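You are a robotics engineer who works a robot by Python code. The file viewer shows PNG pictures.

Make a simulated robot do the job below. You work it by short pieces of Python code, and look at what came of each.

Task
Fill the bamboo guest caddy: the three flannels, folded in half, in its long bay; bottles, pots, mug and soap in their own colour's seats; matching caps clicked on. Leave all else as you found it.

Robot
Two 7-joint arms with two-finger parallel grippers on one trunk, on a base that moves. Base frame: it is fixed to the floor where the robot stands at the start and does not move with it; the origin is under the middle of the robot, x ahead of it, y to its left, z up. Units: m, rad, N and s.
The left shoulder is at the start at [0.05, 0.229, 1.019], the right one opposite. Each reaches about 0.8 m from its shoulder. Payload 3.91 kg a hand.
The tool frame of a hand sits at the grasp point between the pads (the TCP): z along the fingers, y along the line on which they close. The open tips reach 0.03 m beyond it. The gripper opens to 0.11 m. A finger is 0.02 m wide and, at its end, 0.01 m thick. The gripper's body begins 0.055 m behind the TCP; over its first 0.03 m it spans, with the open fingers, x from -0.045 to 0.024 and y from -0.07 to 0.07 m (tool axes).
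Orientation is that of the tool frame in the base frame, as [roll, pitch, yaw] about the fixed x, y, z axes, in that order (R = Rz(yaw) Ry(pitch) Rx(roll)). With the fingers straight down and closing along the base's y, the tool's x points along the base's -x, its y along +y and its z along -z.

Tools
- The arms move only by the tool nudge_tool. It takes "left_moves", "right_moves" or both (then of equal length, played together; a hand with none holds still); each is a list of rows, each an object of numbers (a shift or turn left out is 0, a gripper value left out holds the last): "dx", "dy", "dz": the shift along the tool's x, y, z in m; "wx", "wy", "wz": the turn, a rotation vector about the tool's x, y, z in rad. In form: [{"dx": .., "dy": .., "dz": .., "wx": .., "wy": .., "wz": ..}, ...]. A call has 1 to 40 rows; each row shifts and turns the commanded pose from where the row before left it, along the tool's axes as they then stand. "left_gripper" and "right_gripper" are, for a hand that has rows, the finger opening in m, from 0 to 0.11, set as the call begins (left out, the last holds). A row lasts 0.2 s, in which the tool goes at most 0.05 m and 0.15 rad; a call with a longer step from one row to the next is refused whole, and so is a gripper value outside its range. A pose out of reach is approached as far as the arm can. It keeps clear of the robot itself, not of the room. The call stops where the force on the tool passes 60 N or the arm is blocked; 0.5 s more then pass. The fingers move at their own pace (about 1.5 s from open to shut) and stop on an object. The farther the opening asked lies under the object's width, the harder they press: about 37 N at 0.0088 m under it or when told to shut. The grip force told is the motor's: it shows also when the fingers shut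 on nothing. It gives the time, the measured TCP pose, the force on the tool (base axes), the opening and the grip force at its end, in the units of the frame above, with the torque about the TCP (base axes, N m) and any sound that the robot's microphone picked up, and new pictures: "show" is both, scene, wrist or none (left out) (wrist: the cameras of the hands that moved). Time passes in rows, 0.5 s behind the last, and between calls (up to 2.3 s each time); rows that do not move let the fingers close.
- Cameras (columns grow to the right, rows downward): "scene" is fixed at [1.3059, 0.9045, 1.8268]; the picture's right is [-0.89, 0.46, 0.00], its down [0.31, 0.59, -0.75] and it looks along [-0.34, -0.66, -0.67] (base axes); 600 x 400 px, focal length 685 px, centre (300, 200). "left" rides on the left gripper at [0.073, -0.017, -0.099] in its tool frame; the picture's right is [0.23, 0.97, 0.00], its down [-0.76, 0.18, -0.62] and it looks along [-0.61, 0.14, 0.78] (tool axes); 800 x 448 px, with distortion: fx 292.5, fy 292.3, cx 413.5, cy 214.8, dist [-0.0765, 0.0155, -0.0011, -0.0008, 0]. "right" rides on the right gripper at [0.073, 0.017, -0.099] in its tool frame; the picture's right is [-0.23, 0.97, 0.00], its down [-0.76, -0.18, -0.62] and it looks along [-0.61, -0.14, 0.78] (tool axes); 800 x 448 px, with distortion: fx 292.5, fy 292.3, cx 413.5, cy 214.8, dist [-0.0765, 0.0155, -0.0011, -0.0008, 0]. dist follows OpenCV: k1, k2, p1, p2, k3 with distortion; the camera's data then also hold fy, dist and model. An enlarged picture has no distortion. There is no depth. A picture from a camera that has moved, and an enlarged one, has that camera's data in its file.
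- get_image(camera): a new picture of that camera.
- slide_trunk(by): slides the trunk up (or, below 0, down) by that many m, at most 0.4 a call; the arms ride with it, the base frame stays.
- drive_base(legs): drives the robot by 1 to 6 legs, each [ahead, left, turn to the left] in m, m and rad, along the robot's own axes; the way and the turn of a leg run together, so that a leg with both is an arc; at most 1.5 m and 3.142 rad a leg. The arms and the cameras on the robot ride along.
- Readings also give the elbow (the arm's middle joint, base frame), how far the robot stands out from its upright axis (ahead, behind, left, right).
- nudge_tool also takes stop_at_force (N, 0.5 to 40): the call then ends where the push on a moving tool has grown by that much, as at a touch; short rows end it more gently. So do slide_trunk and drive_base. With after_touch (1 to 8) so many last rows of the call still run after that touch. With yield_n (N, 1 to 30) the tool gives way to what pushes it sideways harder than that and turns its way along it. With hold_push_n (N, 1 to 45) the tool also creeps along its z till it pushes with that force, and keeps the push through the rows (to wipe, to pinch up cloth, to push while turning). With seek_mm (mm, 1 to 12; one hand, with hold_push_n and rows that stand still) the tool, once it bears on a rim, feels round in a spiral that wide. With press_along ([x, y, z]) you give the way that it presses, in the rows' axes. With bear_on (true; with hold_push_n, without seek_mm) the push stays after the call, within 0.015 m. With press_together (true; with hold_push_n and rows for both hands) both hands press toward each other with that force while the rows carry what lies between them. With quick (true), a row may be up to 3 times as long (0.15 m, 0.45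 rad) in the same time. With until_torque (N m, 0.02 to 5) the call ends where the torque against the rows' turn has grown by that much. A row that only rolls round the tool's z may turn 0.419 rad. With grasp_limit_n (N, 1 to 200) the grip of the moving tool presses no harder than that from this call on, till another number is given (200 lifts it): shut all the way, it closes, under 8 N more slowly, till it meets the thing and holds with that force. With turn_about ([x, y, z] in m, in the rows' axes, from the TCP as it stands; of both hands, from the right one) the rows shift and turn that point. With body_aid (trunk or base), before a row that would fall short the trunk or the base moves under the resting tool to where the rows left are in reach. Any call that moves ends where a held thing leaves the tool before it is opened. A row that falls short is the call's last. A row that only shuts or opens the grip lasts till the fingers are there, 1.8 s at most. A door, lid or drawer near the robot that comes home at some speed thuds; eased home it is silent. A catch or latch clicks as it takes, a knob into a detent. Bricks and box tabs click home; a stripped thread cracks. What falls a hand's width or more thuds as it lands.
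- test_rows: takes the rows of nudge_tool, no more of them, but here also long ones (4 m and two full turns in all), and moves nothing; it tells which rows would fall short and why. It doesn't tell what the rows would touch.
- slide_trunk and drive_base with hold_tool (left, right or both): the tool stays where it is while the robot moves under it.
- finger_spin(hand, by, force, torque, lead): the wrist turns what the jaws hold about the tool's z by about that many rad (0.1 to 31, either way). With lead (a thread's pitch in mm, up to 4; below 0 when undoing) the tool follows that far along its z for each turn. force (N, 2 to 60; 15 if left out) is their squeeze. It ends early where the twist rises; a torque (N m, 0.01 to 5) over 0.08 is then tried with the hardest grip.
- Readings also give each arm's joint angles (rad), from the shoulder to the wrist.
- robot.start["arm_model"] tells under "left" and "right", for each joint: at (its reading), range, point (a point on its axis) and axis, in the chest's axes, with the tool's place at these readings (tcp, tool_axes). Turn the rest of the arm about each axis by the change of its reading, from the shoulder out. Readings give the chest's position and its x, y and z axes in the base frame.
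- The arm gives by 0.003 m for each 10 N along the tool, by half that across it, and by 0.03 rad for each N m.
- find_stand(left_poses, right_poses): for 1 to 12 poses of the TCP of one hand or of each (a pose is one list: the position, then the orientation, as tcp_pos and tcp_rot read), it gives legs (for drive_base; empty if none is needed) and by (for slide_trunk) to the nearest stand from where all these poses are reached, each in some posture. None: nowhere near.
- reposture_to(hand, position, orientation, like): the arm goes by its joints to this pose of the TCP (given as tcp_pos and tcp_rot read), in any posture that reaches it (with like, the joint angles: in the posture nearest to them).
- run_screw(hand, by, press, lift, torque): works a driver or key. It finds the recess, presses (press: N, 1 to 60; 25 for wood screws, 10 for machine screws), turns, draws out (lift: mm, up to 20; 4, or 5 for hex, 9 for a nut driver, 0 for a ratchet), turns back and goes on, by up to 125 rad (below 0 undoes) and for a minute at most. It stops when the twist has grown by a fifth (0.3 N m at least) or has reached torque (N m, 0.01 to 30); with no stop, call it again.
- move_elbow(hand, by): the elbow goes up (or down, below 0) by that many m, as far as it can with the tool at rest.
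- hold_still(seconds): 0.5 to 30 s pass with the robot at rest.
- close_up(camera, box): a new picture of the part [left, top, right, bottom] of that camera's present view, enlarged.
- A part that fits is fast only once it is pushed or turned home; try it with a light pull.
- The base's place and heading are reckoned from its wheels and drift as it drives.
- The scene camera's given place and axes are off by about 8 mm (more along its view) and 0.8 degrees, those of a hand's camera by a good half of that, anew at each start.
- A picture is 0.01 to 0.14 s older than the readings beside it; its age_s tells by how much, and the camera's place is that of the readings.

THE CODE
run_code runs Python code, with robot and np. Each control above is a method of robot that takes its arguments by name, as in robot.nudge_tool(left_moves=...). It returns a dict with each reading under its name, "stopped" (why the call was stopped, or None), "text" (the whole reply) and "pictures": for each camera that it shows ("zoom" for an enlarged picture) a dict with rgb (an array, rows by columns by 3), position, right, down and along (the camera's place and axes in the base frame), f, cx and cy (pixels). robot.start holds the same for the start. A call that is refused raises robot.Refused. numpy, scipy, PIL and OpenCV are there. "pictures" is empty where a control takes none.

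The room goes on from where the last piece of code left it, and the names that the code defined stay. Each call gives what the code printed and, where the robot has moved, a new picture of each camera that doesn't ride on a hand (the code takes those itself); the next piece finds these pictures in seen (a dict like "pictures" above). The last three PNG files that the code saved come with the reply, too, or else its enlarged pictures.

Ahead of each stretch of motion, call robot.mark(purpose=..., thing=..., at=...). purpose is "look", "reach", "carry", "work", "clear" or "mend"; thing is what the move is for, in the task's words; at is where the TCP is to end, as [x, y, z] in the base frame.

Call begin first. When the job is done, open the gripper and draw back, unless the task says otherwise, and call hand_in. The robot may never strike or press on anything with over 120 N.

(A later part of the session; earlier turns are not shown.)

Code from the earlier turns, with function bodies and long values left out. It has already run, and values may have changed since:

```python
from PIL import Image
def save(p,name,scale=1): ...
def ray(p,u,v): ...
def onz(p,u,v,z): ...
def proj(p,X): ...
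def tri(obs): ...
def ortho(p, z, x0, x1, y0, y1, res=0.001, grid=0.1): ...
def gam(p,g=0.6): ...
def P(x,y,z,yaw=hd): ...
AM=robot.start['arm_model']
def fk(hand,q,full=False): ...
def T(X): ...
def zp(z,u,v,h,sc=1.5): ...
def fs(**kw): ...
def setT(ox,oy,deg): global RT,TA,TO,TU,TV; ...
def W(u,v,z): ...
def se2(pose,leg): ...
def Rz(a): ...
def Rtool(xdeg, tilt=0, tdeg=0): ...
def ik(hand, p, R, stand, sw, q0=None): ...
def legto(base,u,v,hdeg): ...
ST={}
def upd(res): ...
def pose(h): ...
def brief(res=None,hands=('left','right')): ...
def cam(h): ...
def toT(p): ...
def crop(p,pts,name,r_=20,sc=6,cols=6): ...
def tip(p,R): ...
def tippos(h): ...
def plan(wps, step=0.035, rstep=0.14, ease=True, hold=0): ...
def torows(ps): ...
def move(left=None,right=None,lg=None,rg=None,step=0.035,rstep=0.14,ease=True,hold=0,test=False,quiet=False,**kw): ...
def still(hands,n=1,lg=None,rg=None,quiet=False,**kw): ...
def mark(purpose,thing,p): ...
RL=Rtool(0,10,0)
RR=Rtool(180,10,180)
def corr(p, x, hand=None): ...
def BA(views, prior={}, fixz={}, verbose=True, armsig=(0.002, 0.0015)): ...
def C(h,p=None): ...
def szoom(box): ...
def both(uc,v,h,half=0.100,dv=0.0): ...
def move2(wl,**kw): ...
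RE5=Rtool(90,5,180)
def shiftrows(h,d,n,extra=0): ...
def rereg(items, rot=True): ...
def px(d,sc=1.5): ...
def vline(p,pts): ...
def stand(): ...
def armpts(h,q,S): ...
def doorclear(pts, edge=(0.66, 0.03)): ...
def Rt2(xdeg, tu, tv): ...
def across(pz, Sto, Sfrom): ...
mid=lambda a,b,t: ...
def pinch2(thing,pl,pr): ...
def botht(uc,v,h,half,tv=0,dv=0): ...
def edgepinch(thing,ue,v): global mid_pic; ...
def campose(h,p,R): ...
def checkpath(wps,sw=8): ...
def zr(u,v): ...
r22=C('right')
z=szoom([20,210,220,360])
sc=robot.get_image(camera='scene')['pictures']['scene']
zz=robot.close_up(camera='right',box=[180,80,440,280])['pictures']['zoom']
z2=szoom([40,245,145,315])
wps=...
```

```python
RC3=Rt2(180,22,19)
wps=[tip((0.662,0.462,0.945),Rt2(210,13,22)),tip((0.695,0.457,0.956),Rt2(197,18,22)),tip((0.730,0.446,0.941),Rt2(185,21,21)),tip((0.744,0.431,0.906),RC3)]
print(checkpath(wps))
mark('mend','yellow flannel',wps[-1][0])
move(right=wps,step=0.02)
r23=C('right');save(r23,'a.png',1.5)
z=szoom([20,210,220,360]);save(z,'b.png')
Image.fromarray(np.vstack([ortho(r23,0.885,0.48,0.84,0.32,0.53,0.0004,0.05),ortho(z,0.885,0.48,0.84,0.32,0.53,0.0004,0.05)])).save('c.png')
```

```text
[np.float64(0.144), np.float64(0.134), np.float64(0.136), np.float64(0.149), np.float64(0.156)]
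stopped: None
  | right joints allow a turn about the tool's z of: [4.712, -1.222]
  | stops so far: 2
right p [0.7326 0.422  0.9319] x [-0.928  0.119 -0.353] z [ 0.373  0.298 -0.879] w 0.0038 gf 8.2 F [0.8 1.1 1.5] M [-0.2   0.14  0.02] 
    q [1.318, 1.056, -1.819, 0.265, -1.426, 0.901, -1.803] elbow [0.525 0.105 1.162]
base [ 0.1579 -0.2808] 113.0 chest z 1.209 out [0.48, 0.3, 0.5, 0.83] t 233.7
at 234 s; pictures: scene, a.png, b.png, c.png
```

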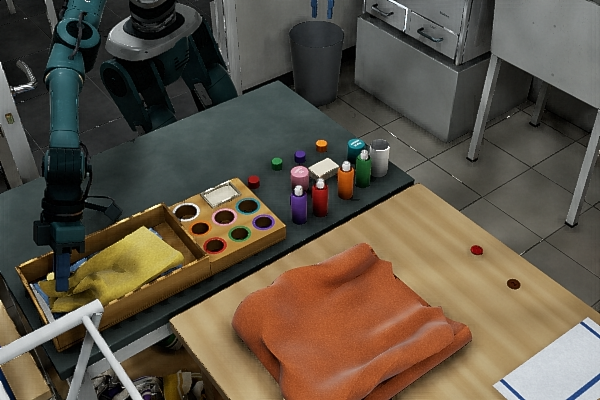

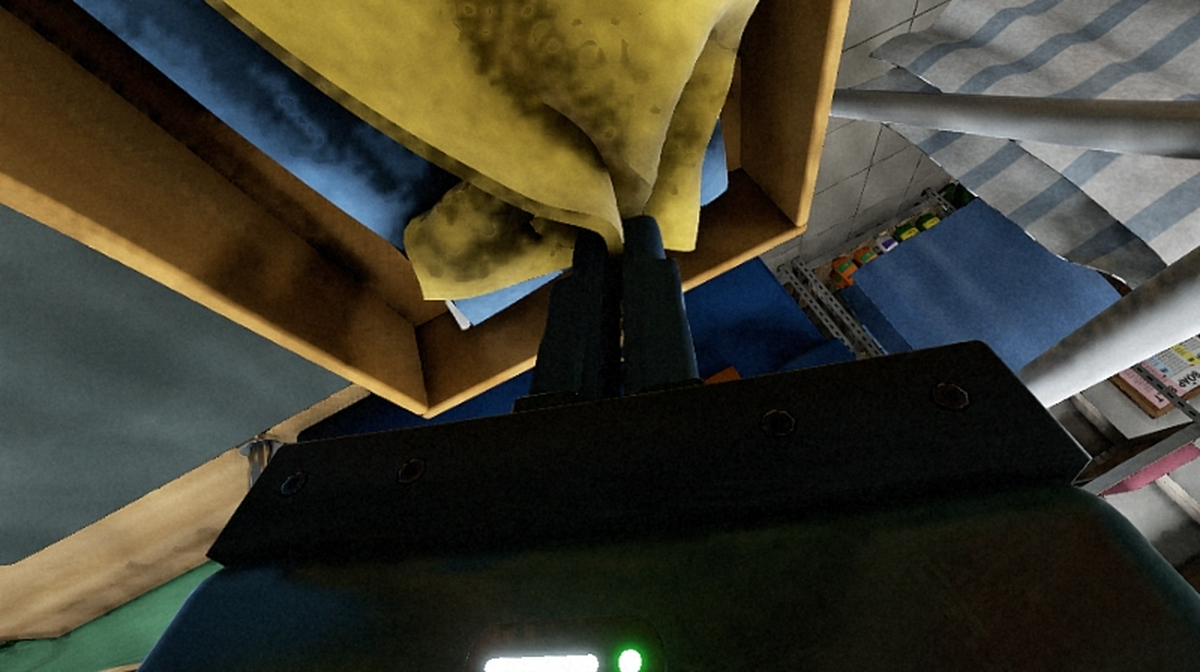

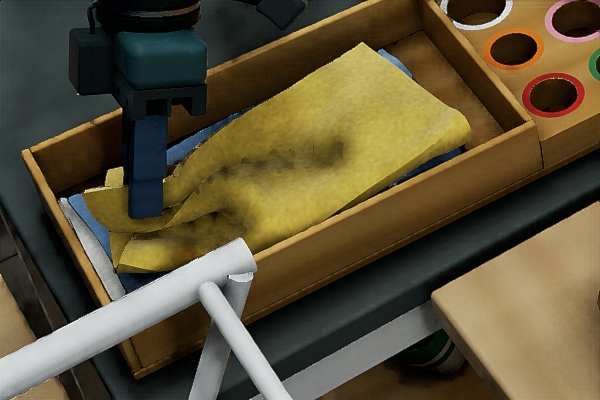

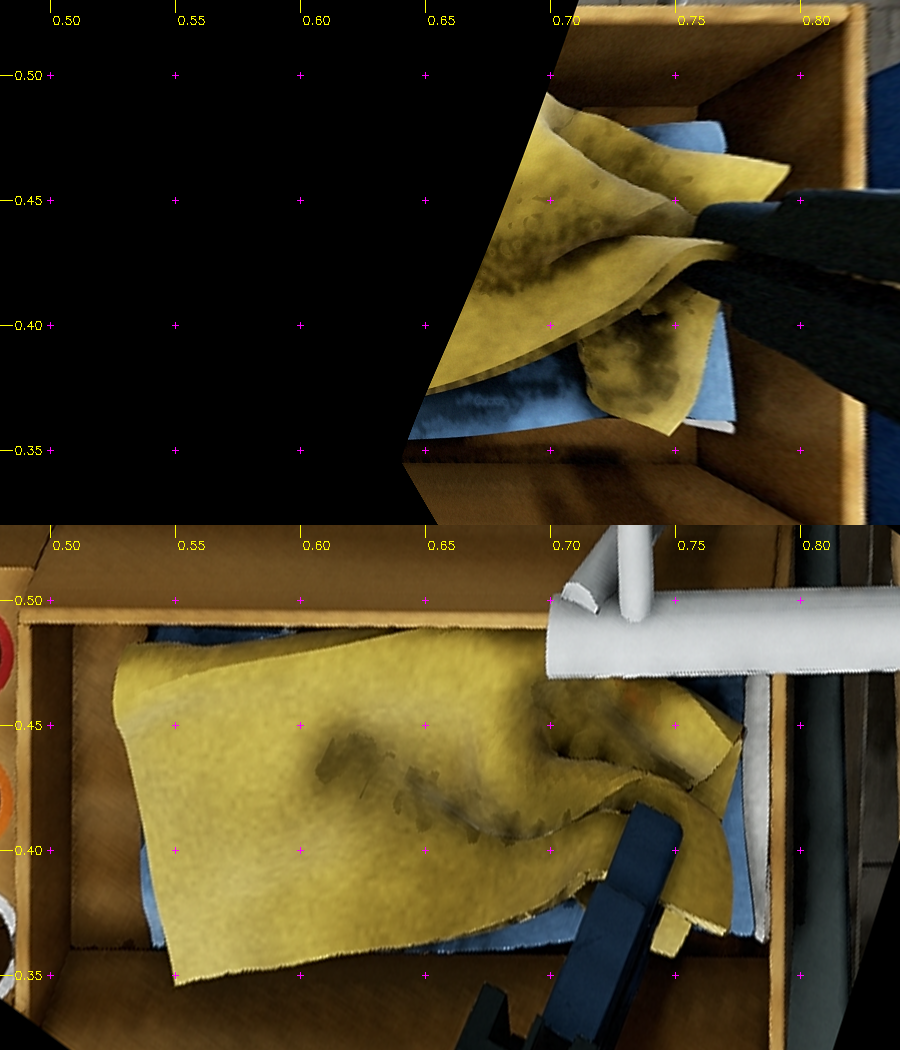

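```python
def t2(a,b): return tri([(r22,np.array(a)/1.5),(r23,np.array(b)/1.5)])
try:
    print('B',t2((299,357),(424,299)))
    print('Q',t2((322,313),(405,232)))
    print('blue corner',t2((316,381),(470,326)))
except Exception as e: print(e)
zz=robot.close_up(camera='right',box=[240,70,500,230])['pictures']['zoom']
Image.fromarray((255*(zz['rgb']/255.)**0.6).astype(np.uint8)).resize((1200,int(1200*zz['rgb'].shape[0]/zz['rgb'].shape[1])),Image.LANCZOS).save('a.png')
z2=szoom([40,250,145,320]);Image.fromarray((255*(z2['rgb']/255.)**0.7).astype(np.uint8)).resize((1200,800),Image.LANCZOS).save('b.png')
```

```text
not enough values to unpack (expected 3, got 2)
at 234 s; pictures: a.png, b.png
```

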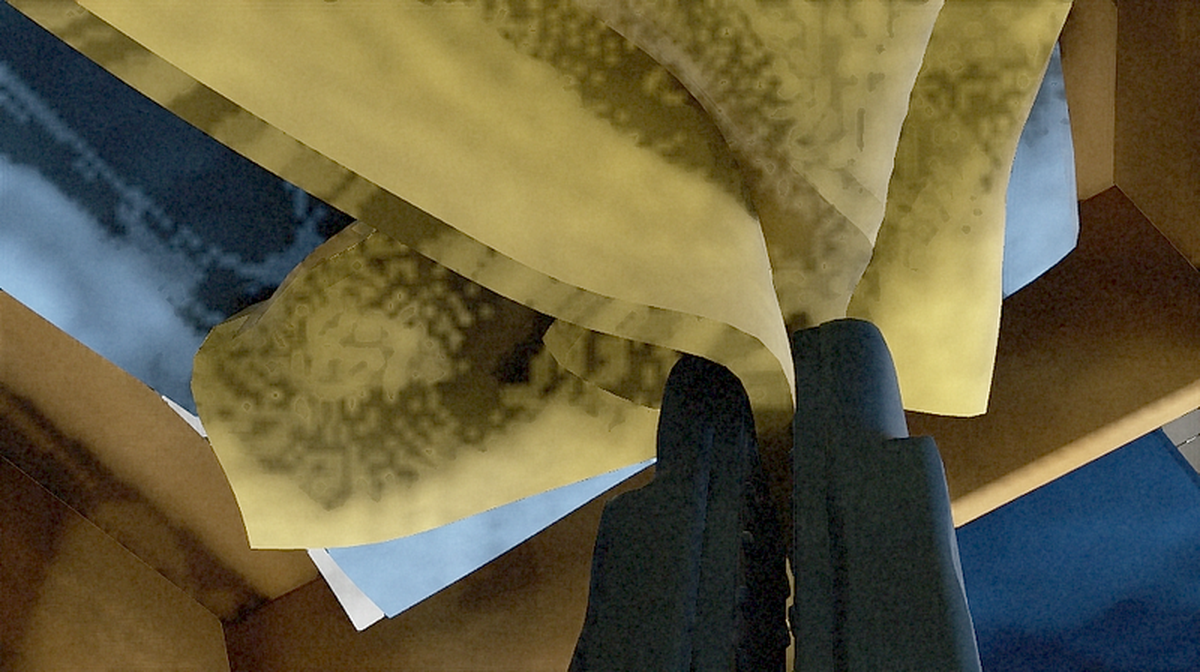

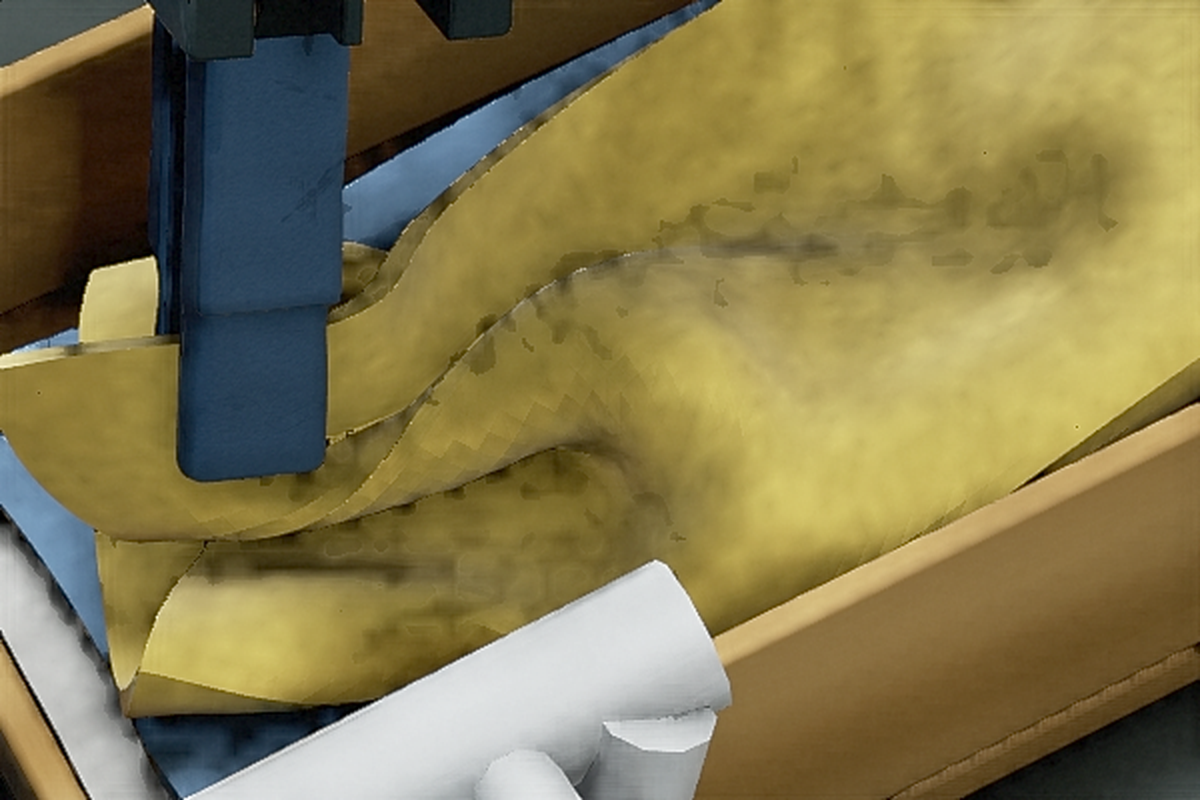

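```python
def t2(a,b): return tri([(r22,a[0]/1.5,a[1]/1.5),(r23,b[0]/1.5,b[1]/1.5)])
print('B',t2((299,357),(424,299)))
print('Q',t2((322,313),(405,232)))
print('blue corner',t2((316,381),(470,326)))
print(z2['rgb'].shape)
k=z2['rgb'].shape[1]/1200
print('B scene',tri([(r22,299/1.5,357/1.5),(r23,424/1.5,299/1.5),(z2,90*k,271*k)]))
print('fold corner',tri([(r23,695/1.5,250/1.5),(z2,128*k,712*k)]))
print('blue corner z',onz(r23,470/1.5,326/1.5,0.875),onz(r22,316/1.5,381/1.5,0.875))
```

```text
B (array([0.7386, 0.3601, 0.894 ]), [0.0002, 0.0002])
Q (array([0.7135, 0.3712, 0.8905]), [0.0003, 0.0003])
blue corner (array([0.7689, 0.362 , 0.8889]), [0.0002, 0.0002])
(400, 600, 3)
B scene (array([0.7491, 0.357 , 0.8855]), [0.0018, 0.002, 0.001])
fold corner (array([0.7785, 0.4596, 0.897 ]), [0.0011, 0.0011])
blue corner z [0.7858 0.3558 0.875 ] [0.7937 0.3578 0.875 ]
at 234 s; pictures: none, as the robot has not moved
```

```python
print(RE5.round(3))
for tu,tv in[(0,18),(3,17),(5,16),(4,20)]:
    RB=Rt2(90,tu,tv)
    wps=[tip((0.742,0.424,0.932),Rt2(178,22,19)),tip((0.738,0.40,0.94),Rt2(135,13,19)),tip((0.734,0.372,0.918),RB),tip((0.734,0.368,0.878),RB)]
    print(tu,tv,checkpath(wps));move(right=wps,step=0.025,test=True)
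print(doorclear(armpts('right',ST['right_joint angles'],stand()),(0.657,0.012)))
```

```text
[[ 0.     0.996 -0.087]
 [ 1.    -0.     0.   ]
 [ 0.    -0.087 -0.996]]
0 18 [np.float64(0.16), np.float64(0.113), np.float64(0.102), np.float64(0.087), np.float64(0.079), np.float64(0.079), np.float64(0.075), np.float64(0.073), np.float64(0.078)]
15 rows: every row is in reach
3 17 [np.float64(0.16), np.float64(0.113), np.float64(0.102), np.float64(0.087), np.float64(0.078), np.float64(0.076), np.float64(0.071), np.float64(0.069), np.float64(0.073)]
15 rows: every row is in reach
5 16 [np.float64(0.16), np.float64(0.113), np.float64(0.102), np.float64(0.088), np.float64(0.078), np.float64(0.076), np.float64(0.071), np.float64(0.07), np.float64(0.073)]
15 rows: every row is in reach
4 20 [np.float64(0.16), np.float64(0.113), np.float64(0.102), np.float64(0.087), np.float64(0.075), np.float64(0.067), np.float64(0.056), np.float64(0.05), np.float64(0.053)]
15 rows: every row is in reach
0.16179955543051378
at 234 s; pictures: scene
```

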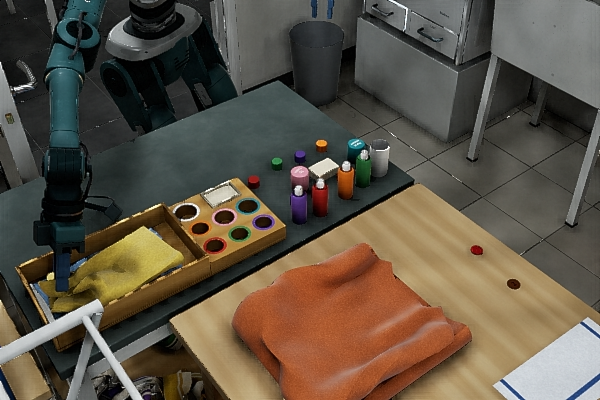

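```python
S=stand();q0=np.array(ST['right_joint angles'])
for xd,tu,tv in[(90,0,15),(90,3,13),(90,5,12),(90,5,10),(75,4,12),(75,4,14),(75,6,10)]:
    RB=Rt2(xd,tu,tv);out=[]
    for P in[(0.734,0.372,0.918),(0.734,0.368,0.878)]:
        for sw in(0,8,20):
            q,e,er,el=ik('right',*tip(P,RB),S,sw,q0);out.append((round(float(e),4),round(q[3],2),round(float(doorclear(armpts('right',q,S),(0.657,0.012))),3)))
    print(xd,tu,tv,[(a,float(b),c) for a,b,c in out])
```

```text
90 0 15 [(0.0, 0.39, 0.095), (0.0, 0.39, 0.095), (0.0, 0.39, 0.097), (0.0, 0.28, 0.109), (0.0, 0.28, 0.11), (0.0, 0.28, 0.111)]
90 3 13 [(0.0, 0.43, 0.097), (0.0, 0.43, 0.097), (0.0, 0.43, 0.099), (0.0, 0.34, 0.108), (0.0, 0.34, 0.108), (0.0, 0.34, 0.11)]
90 5 12 [(0.0, 0.47, 0.096), (0.0, 0.47, 0.096), (0.0, 0.47, 0.099), (0.0, 0.39, 0.105), (0.0, 0.39, 0.105), (0.0, 0.39, 0.107)]
90 5 10 [(0.0, 0.32, 0.119), (0.0, 0.32, 0.12), (0.0, 0.32, 0.121), (0.0002, 0.13, 0.145), (0.0002, 0.13, 0.145), (0.0002, 0.13, 0.145)]
75 4 12 [(0.0, 0.42, 0.101), (0.0, 0.42, 0.102), (0.0, 0.42, 0.104), (0.0, 0.33, 0.113), (0.0, 0.33, 0.113), (0.0, 0.33, 0.115)]
75 4 14 [(0.0, 0.53, 0.083), (0.0, 0.53, 0.084), (0.0, 0.53, 0.087), (0.0, 0.46, 0.091), (0.0, 0.46, 0.091), (0.0, 0.46, 0.094)]
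75 6 10 [(0.0, 0.39, 0.111), (0.0, 0.39, 0.112), (0.0, 0.39, 0.114), (0.0, 0.29, 0.125), (0.0, 0.29, 0.125), (0.0, 0.29, 0.126)]
at 234 s; pictures: none, as the robot has not moved
```

```python
RB=Rt2(82,2.5,13.3)
wps=[tip((0.744,0.428,0.928),Rt2(178,21,18)),tip((0.741,0.405,0.938),Rt2(135,11,15.5)),tip((0.734,0.372,0.918),RB)]
print(checkpath(wps))
mark('mend','yellow flannel',wps[-1][0])
move(right=wps,step=0.02,rg=0.056)
print(doorclear(armpts('right',ST['right_joint angles'],stand()),(0.657,0.012)))
r24=C('right');save(r24,'a.png',1.5)
z=szoom([20,210,220,360]);save(z,'b.png')
Image.fromarray(np.vstack([ortho(r24,0.882,0.48,0.84,0.32,0.53,0.0004,0.05),ortho(z,0.882,0.48,0.84,0.32,0.53,0.0004,0.05)])).save('c.png')
```

```text
[np.float64(0.16), np.float64(0.144), np.float64(0.144), np.float64(0.136), np.float64(0.128), np.float64(0.121), np.float64(0.109), np.float64(0.097), np.float64(0.097)]
stopped: None
  | right joints allow a turn about the tool's z of: [3.316, -2.618]
  | stops so far: 2
right p [0.732  0.3649 0.9467] x [0.145 0.962 0.233] z [ 0.043  0.229 -0.972] w 0.0564 gf 0.1 F [0.5 0.7 0.3] M [-0.11  0.06  0.02] 
    q [1.356, 1.278, -1.693, 0.44, -1.23, 1.15, -0.326] elbow [0.576 0.064 1.184]
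base [ 0.1579 -0.2809] 113.0 chest z 1.209 out [0.46, 0.3, 0.5, 0.85] t 237.1
0.09629054412575397
at 237 s; pictures: scene, a.png, b.png, c.png
```

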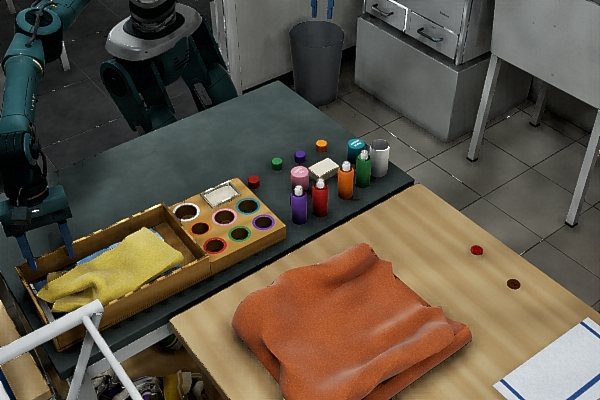

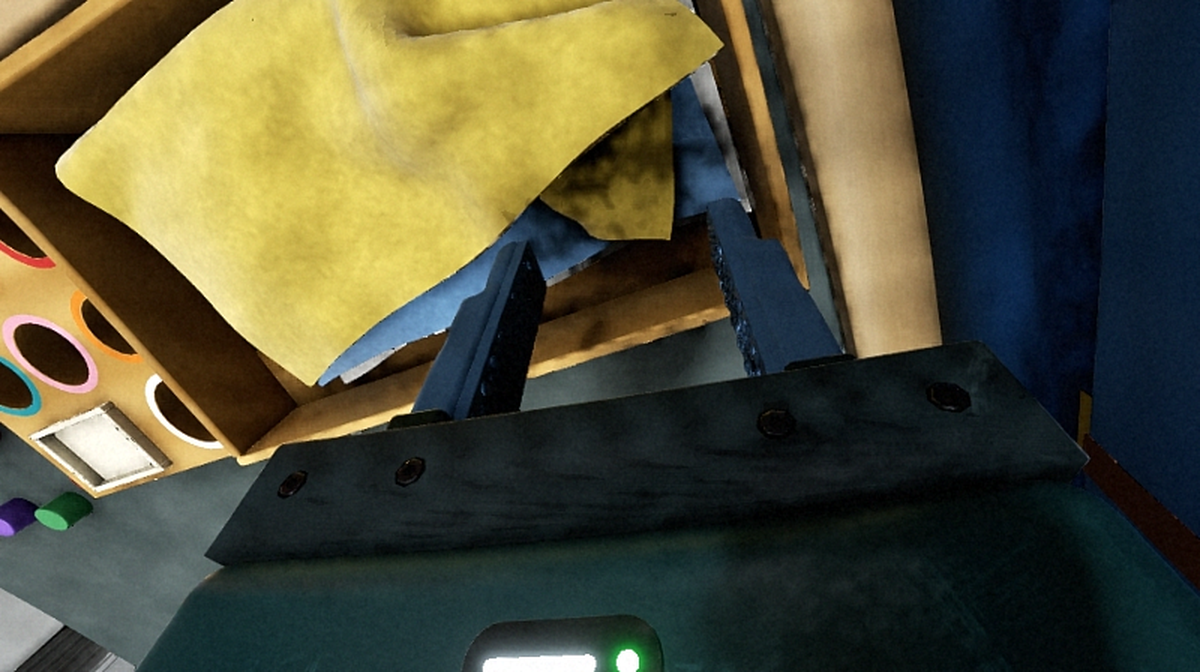

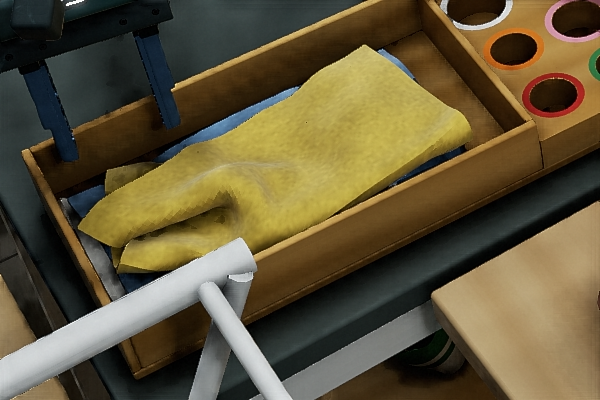

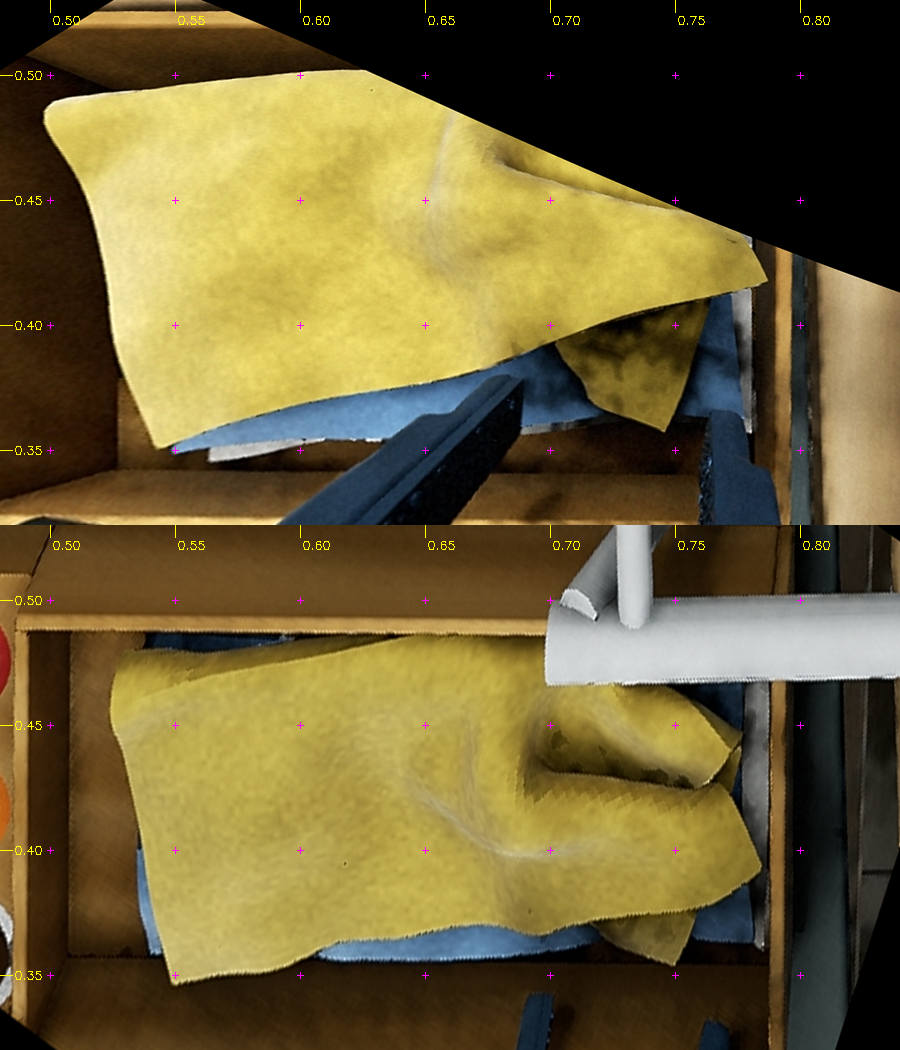

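```python
mark('mend','yellow flannel',tip((0.729,0.369,0.8775),RB)[0])
move(right=[tip((0.730,0.369,0.895),RB),tip((0.729,0.369,0.8775),RB)],step=0.012,quiet=True)
print(tippos('right'),ST['right_contact_force'])
mid=C('right');save(mid,'a.png',1.5)
still(('right',),3,rg=0.0)
print(tippos('right'))
r25=C('right');save(r25,'b.png',1.5)
z=szoom([20,210,220,360]);save(z,'c.png',1.5)
```

```text
[0.7293 0.3692 0.8773] [0.2, 0.7, 0.5]
stopped: None
  | right joints allow a turn about the tool's z of: [3.316, -2.618]
  | stops so far: 2
right p [0.7278 0.3622 0.9067] x [0.134 0.962 0.24 ] z [ 0.046  0.236 -0.971] w 0.003 gf 36.6 F [0.3 0.9 0.5] M [-0.13  0.04 -0.02] 
    q [1.216, 1.25, -1.674, 0.424, -1.133, 1.059, -0.356] elbow [0.572 0.066 1.167]
base [ 0.1579 -0.2809] 113.0 chest z 1.209 out [0.46, 0.3, 0.5, 0.84] t 240.5
[0.7291 0.3693 0.8776]
at 241 s; pictures: scene, a.png, b.png, c.png
```

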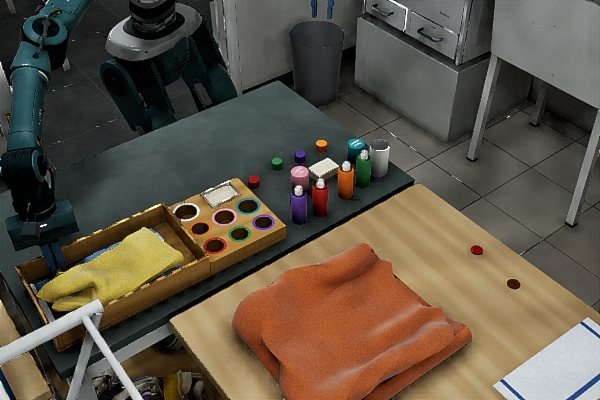

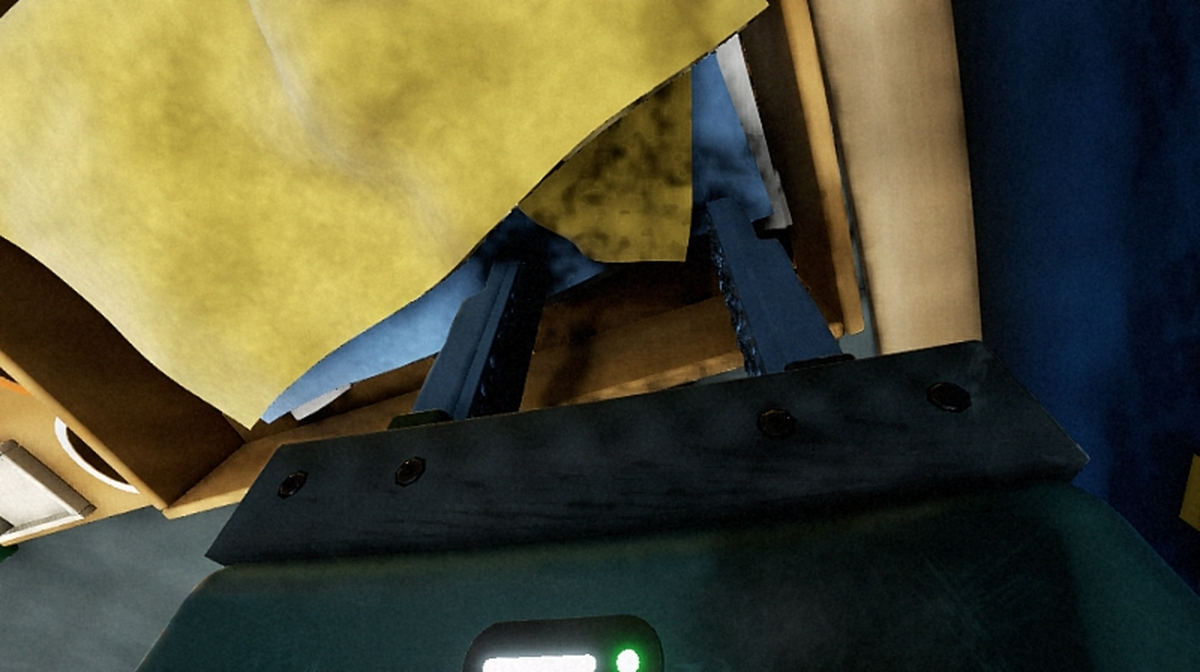

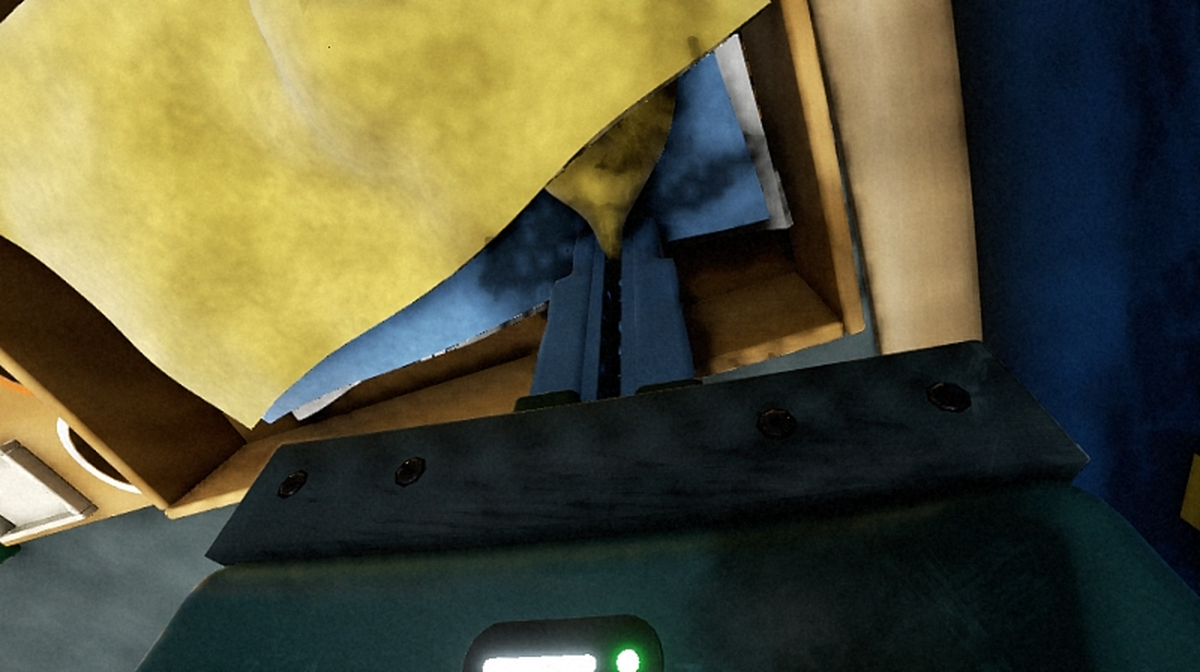

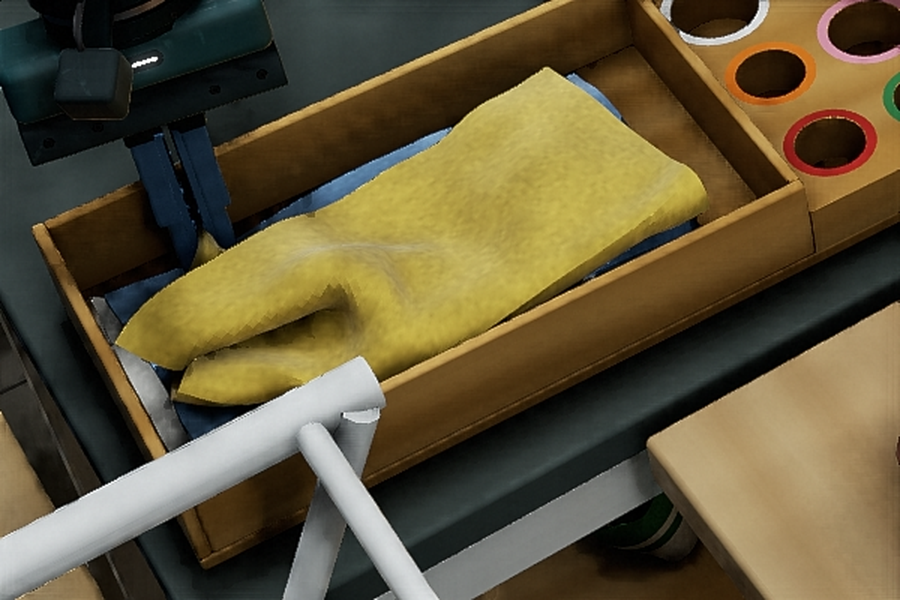

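```python
S=stand();q0=np.array(ST['right_joint angles'])
for P in[(0.755,0.35,0.93),(0.775,0.335,0.94),(0.775,0.352,0.915),(0.766,0.364,0.892)]:
  for xd,tu,tv in[(82,8,7),(82,11,5),(82,14,3),(82,14,6),(82,11,8),(82,17,3)]:
    q,e,er,el=ik('right',*tip(P,Rt2(xd,tu,tv)),S,8,q0);print(P,xd,tu,tv,round(float(e),4),round(q[3],2),round(float(doorclear(armpts('right',q,S),(0.657,0.012))),3))
```

```text
(0.755, 0.35, 0.93) 82 8 7 0.0 0.42 0.097
(0.755, 0.35, 0.93) 82 11 5 0.0 0.44 0.102
(0.755, 0.35, 0.93) 82 14 3 0.0 0.45 0.108
(0.755, 0.35, 0.93) 82 14 6 0.0 0.6 0.083
(0.755, 0.35, 0.93) 82 11 8 0.0 0.59 0.077
(0.755, 0.35, 0.93) 82 17 3 0.0 0.55 0.097
(0.775, 0.335, 0.94) 82 8 7 0.0 0.42 0.085
(0.775, 0.335, 0.94) 82 11 5 0.0 0.45 0.088
(0.775, 0.335, 0.94) 82 14 3 0.0 0.47 0.092
(0.775, 0.335, 0.94) 82 14 6 0.0 0.61 0.069
(0.775, 0.335, 0.94) 82 11 8 0.0 0.59 0.064
(0.775, 0.335, 0.94) 82 17 3 0.0 0.57 0.081
(0.775, 0.352, 0.915) 82 8 7 0.0051 0.14 0.132
(0.775, 0.352, 0.915) 82 11 5 0.0046 0.14 0.139
(0.775, 0.352, 0.915) 82 14 3 0.0042 0.14 0.146
(0.775, 0.352, 0.915) 82 14 6 0.0 0.25 0.126
(0.775, 0.352, 0.915) 82 11 8 0.0 0.19 0.126
(0.775, 0.352, 0.915) 82 17 3 0.0009 0.13 0.15
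(0.766, 0.364, 0.892) 82 8 7 0.0091 0.14 0.14
(0.766, 0.364, 0.892) 82 11 5 0.0087 0.14 0.147
(0.766, 0.364, 0.892) 82 14 3 0.0086 0.14 0.154
(0.766, 0.364, 0.892) 82 14 6 0.0037 0.14 0.15
(0.766, 0.364, 0.892) 82 11 8 0.0039 0.14 0.143
(0.766, 0.364, 0.892) 82 17 3 0.0054 0.14 0.158
at 241 s; pictures: none, as the robot has not moved
```

```python
wps=[tip((0.737,0.363,0.905),Rt2(82,4.5,10.5)),tip((0.755,0.348,0.932),Rt2(82,8,6)),tip((0.772,0.334,0.942),Rt2(82,11,3.5))]
print(checkpath(wps))
mark('mend','yellow flannel',wps[-1][0])
move(right=wps,step=0.014)
print(doorclear(armpts('right',ST['right_joint angles'],stand()),(0.657,0.012)))
r26=C('right');save(r26,'a.png',1.5)
z=szoom([20,210,220,360]);save(z,'b.png',1.5)
Image.fromarray(np.vstack([ortho(r26,0.885,0.48,0.84,0.30,0.53,0.0004,0.05),ortho(z,0.885,0.48,0.84,0.30,0.53,0.0004,0.05)])).save('c.png')
```

```text
[np.float64(0.099), np.float64(0.101), np.float64(0.095)]
stopped: None
  | right joints allow a turn about the tool's z of: [3.316, -2.618]
  | stops so far: 2
right p [0.7662 0.3319 0.9707] x [0.139 0.986 0.087] z [ 0.191  0.059 -0.98 ] w 0.003 gf 36.7 F [0.2 0.8 0.6] M [-0.08  0.12 -0.02] 
    q [1.475, 1.281, -1.777, 0.415, -1.457, 1.288, -0.298] elbow [0.576 0.065 1.195]
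base [ 0.1579 -0.2808] 113.0 chest z 1.2089 out [0.46, 0.3, 0.5, 0.86] t 242.5
0.09665024768892223
at 243 s; pictures: scene, a.png, b.png, c.png
```

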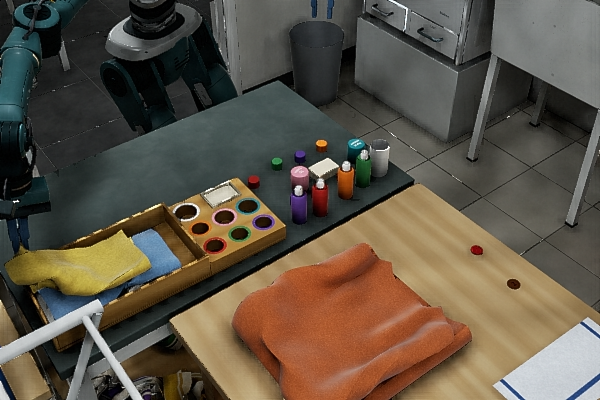

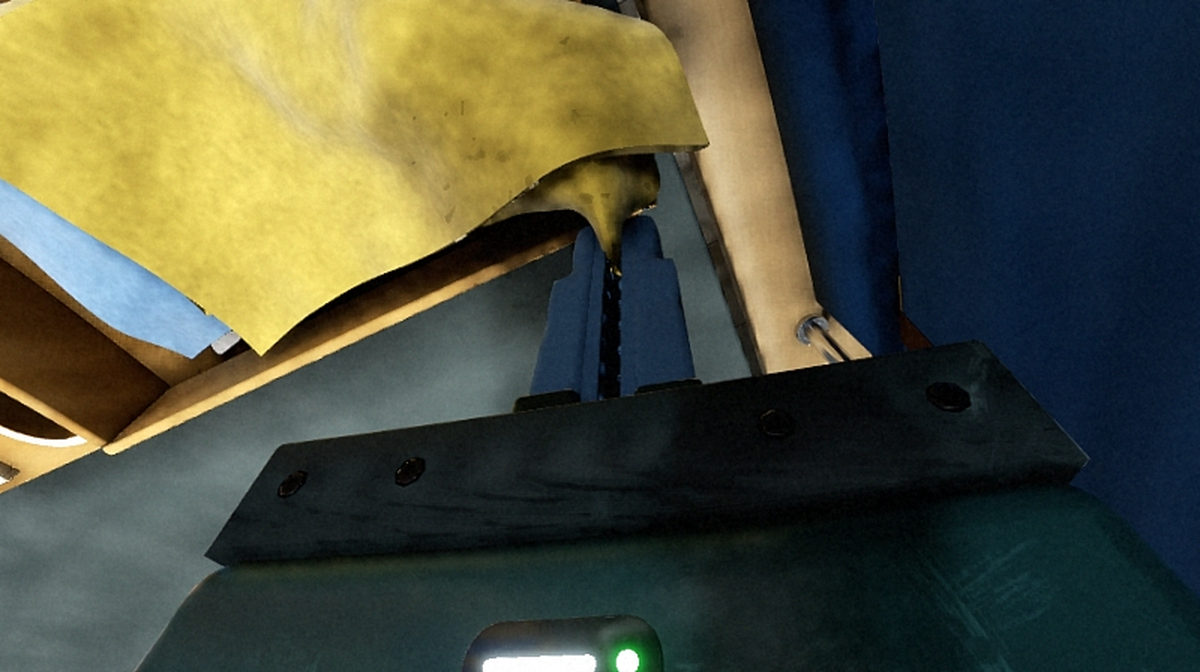

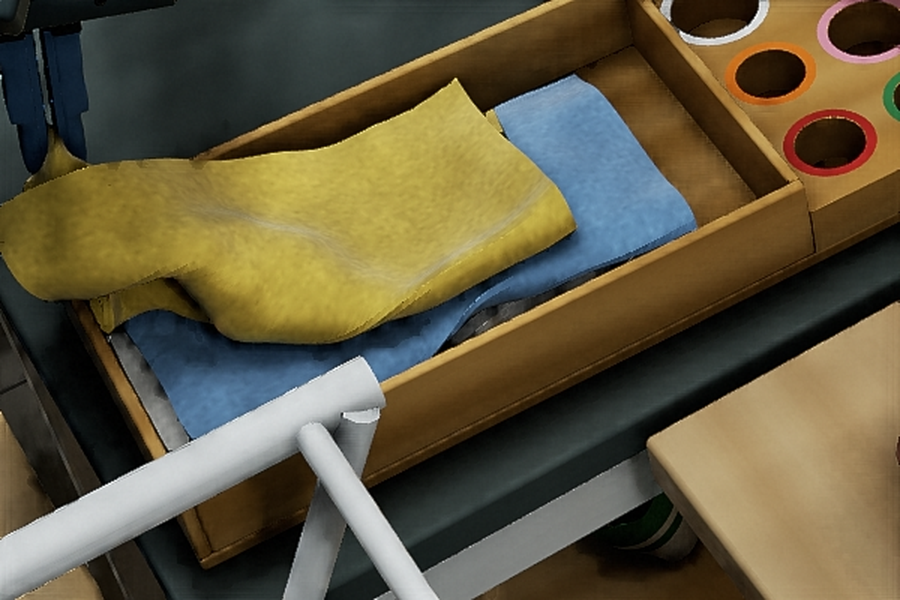

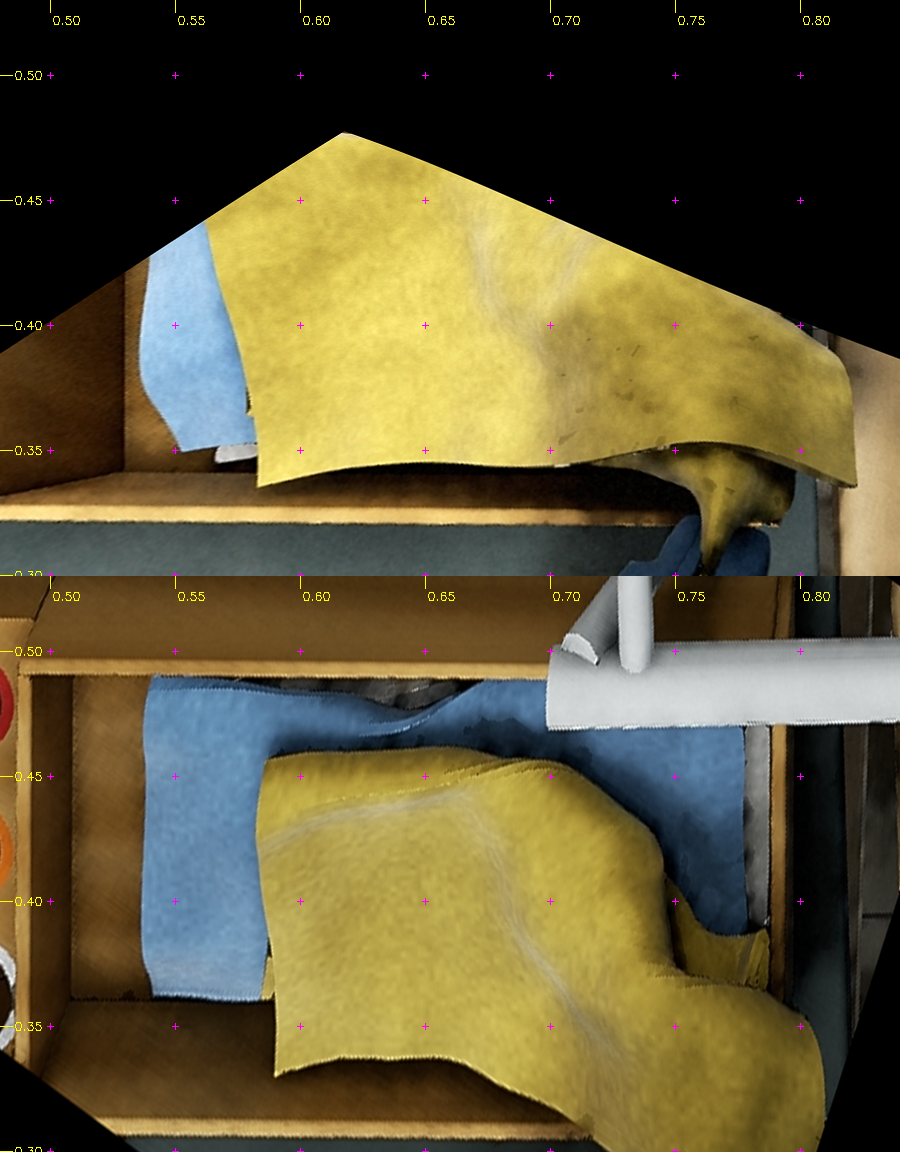

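```python
S=stand();q0=np.array(ST['right_joint angles'])
print(RL.round(2),RR.round(2),sep='\n')
for P in[(0.745,0.35,1.0),(0.705,0.375,1.07),(0.66,0.39,1.14),(0.625,0.39,1.20),(0.59,0.375,1.25),(0.50,0.31,1.26),(0.40,0.25,1.26),(0.30,0.22,1.26)]:
  o=[]
  for tu,tv in[(0,0),(4,2),(8,4),(8,10),(10,16)]:
    q,e,er,el=ik('right',*tip(P,Rt2(85,tu,tv)),S,8,q0);o.append((tu,tv,round(float(e),3),float(round(q[3],2)),float(round(q[5],2)),round(float(doorclear(armpts('right',q,S),(0.657,0.012))),3)))
  print(P,o)
print(AM['right']['range'])
```

```text
[[ 0.98  0.    0.17]
 [ 0.   -1.    0.  ]
 [ 0.17  0.   -0.98]]
[[-0.98  0.   -0.17]
 [ 0.    1.    0.  ]
 [ 0.17  0.   -0.98]]
(0.745, 0.35, 1.0) [(0, 0, 0.013, 0.13, 1.52, 0.139), (4, 2, 0.004, 0.13, 1.47, 0.143), (8, 4, 0.0, 0.43, 1.43, 0.104), (8, 10, 0.0, 0.7, 1.32, 0.058), (10, 16, 0.0, 0.92, 1.22, 0.028)]
(0.705, 0.375, 1.07) [(0, 0, 0.013, 0.14, 1.68, 0.163), (4, 2, 0.006, 0.13, 1.63, 0.168), (8, 4, 0.0, 0.37, 1.56, 0.137), (8, 10, 0.0, 0.69, 1.44, 0.084), (10, 16, 0.0, 0.91, 1.33, 0.051)]
(0.66, 0.39, 1.14) [(0, 0, 0.015, 0.14, 1.81, 0.186), (4, 2, 0.007, 0.14, 1.76, 0.19), (8, 4, 0.0, 0.24, 1.68, 0.18), (8, 10, 0.0, 0.65, 1.57, 0.112), (10, 16, 0.0, 0.9, 1.45, 0.076)]
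(0.625, 0.39, 1.2) [(0, 0, 0.015, 0.14, 1.91, 0.2), (4, 2, 0.008, 0.14, 1.87, 0.205), (8, 4, 0.001, 0.13, 1.81, 0.21), (8, 10, 0.0, 0.62, 1.67, 0.132), (10, 16, 0.0, 0.88, 1.55, 0.095)]
(0.59, 0.375, 1.25) [(0, 0, 0.011, 0.15, 2.01, 0.211), (4, 2, 0.004, 0.14, 1.97, 0.217), (8, 4, 0.0, 0.38, 1.88, 0.185), (8, 10, 0.0, 0.7, 1.76, 0.133), (10, 16, 0.0, 0.93, 1.65, 0.102)]
(0.5, 0.31, 1.26) [(0, 0, 0.0, 1.02, 1.95, 0.113), (4, 2, 0.0, 1.1, 1.93, 0.109), (8, 4, 0.0, 1.17, 1.91, 0.105), (8, 10, 0.0, 1.3, 1.82, 0.088), (10, 16, 0.0, 1.42, 1.79, 0.073)]
(0.4, 0.25, 1.26) [(0, 0, 0.0, 1.45, 1.92, 0.1), (4, 2, 0.0, 1.49, 1.93, 0.102), (8, 4, 0.0, 1.53, 1.95, 0.104), (8, 10, 0.0, 1.63, 1.87, 0.092), (10, 16, 0.0, 1.73, 1.83, 0.084)]
(0.3, 0.22, 1.26) [(0, 0, 0.0, 1.57, 1.91, 0.139), (4, 2, 0.0, 1.6, 1.95, 0.146), (8, 4, 0.0, 1.62, 1.99, 0.154), (8, 10, 0.0, 1.71, 1.94, 0.143), (10, 16, 0.0, 1.79, 1.94, 0.139)]
[[-1.15192, 2.96706], [-0.40143, 2.56563], [-2.56563, 2.56563], [0.03491, 2.51327], [-2.86234, 2.86234], [-2.00713, 2.00713], [-3.00197, 3.00197]]
at 243 s; pictures: none, as the robot has not moved
```

```python
wps=[tip((0.745,0.35,1.0),Rt2(83,8,3.5)),tip((0.705,0.375,1.07),Rt2(84,8,6)),tip((0.66,0.39,1.14),Rt2(85,8,8)),tip((0.625,0.39,1.20),Rt2(85,8,10)),tip((0.585,0.375,1.25),Rt2(85,8,10))]
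print(checkpath(wps))
mark('mend','yellow flannel',wps[-1][0])
move(right=wps,step=0.03)
print(doorclear(armpts('right',ST['right_joint angles'],stand()),(0.657,0.012)))
r27=C('right');save(r27,'a.png',1.5)
z=szoom([0,80,300,360]);save(z,'b.png',2)
```

```text
[np.float64(0.095), np.float64(0.104), np.float64(0.108), np.float64(0.116), np.float64(0.127), np.float64(0.131), np.float64(0.133), np.float64(0.133)]
stopped: None
  | right joints allow a turn about the tool's z of: [2.967, -2.967]
  | stops so far: 2
right p [0.5808 0.3707 1.2803] x [0.085 0.98  0.179] z [ 0.138  0.166 -0.976] w 0.003 gf 36.8 F [0.5 1.  0. ] M [-0.14  0.09 -0.06] 
    q [2.274, 1.042, -1.778, 0.7, -1.82, 1.922, 0.033] elbow [0.533 0.078 1.318]
base [ 0.1579 -0.2808] 113.0 chest z 1.2088 out [0.5, 0.3, 0.5, 0.7] t 245.9
0.13997113102963168
at 246 s; pictures: scene, a.png, b.png
```

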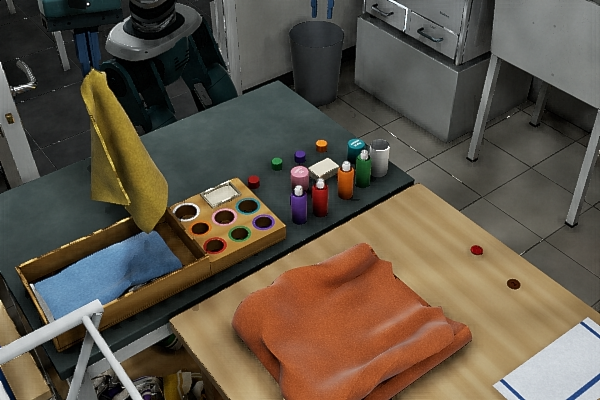

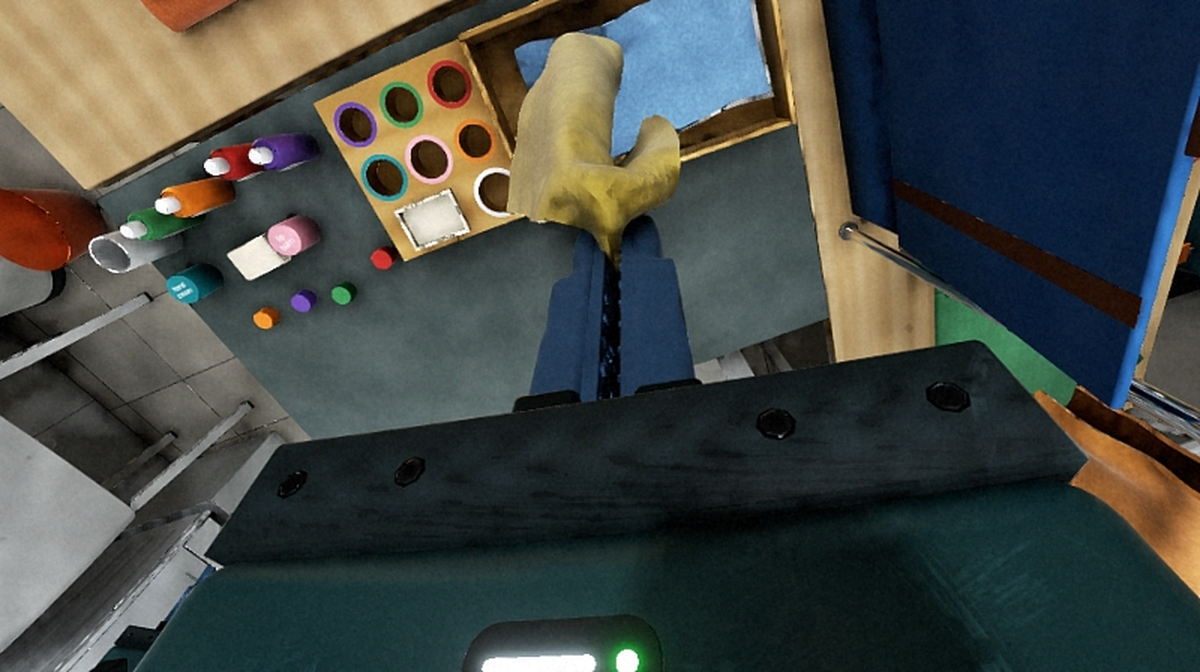

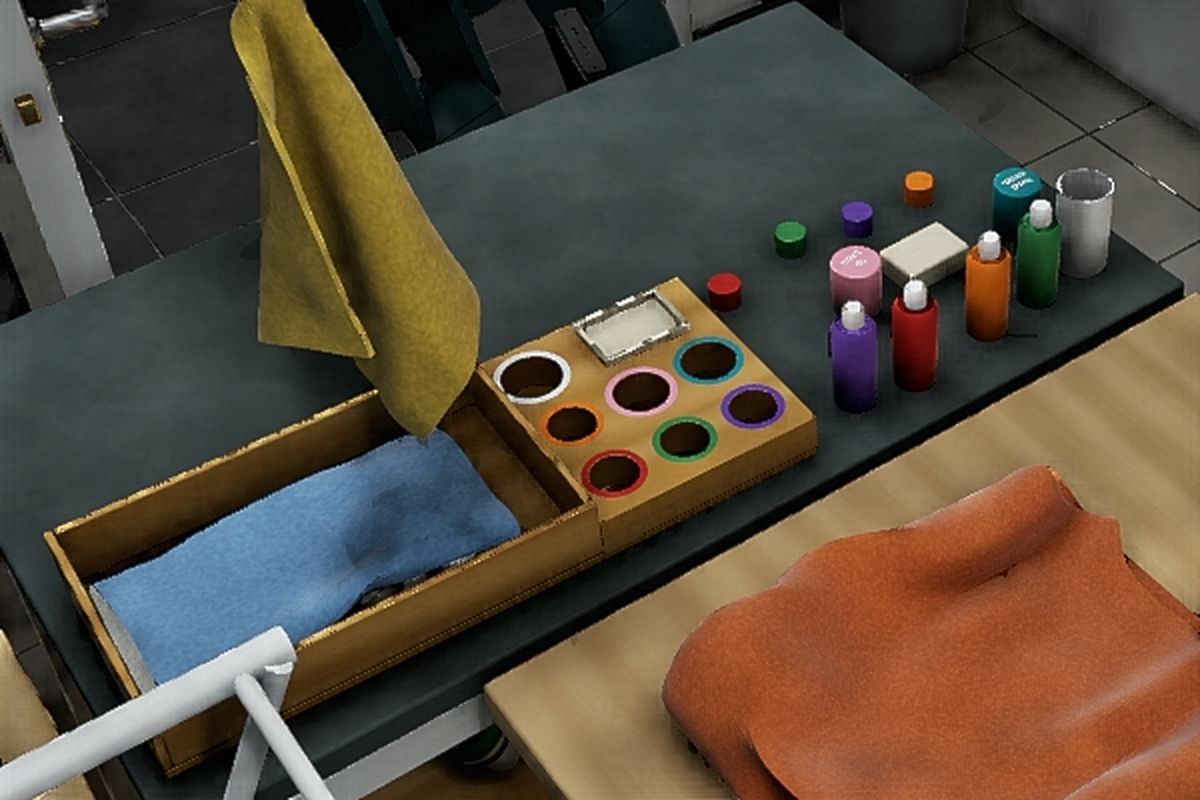

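```python
z4=szoom([40,50,220,250]);save(z4,'a.png',2.2);print(z4['rgb'].shape)
z5=szoom([20,210,220,360]);save(z5,'b.png',2)
zz=robot.close_up(camera='right',box=[300,0,540,180])['pictures']['zoom'];save(zz,'c.png',1.5);print(zz['rgb'].shape)
```

```text
(400, 600, 3)
(448, 800, 3)
at 250 s; pictures: a.png, b.png, c.png
```

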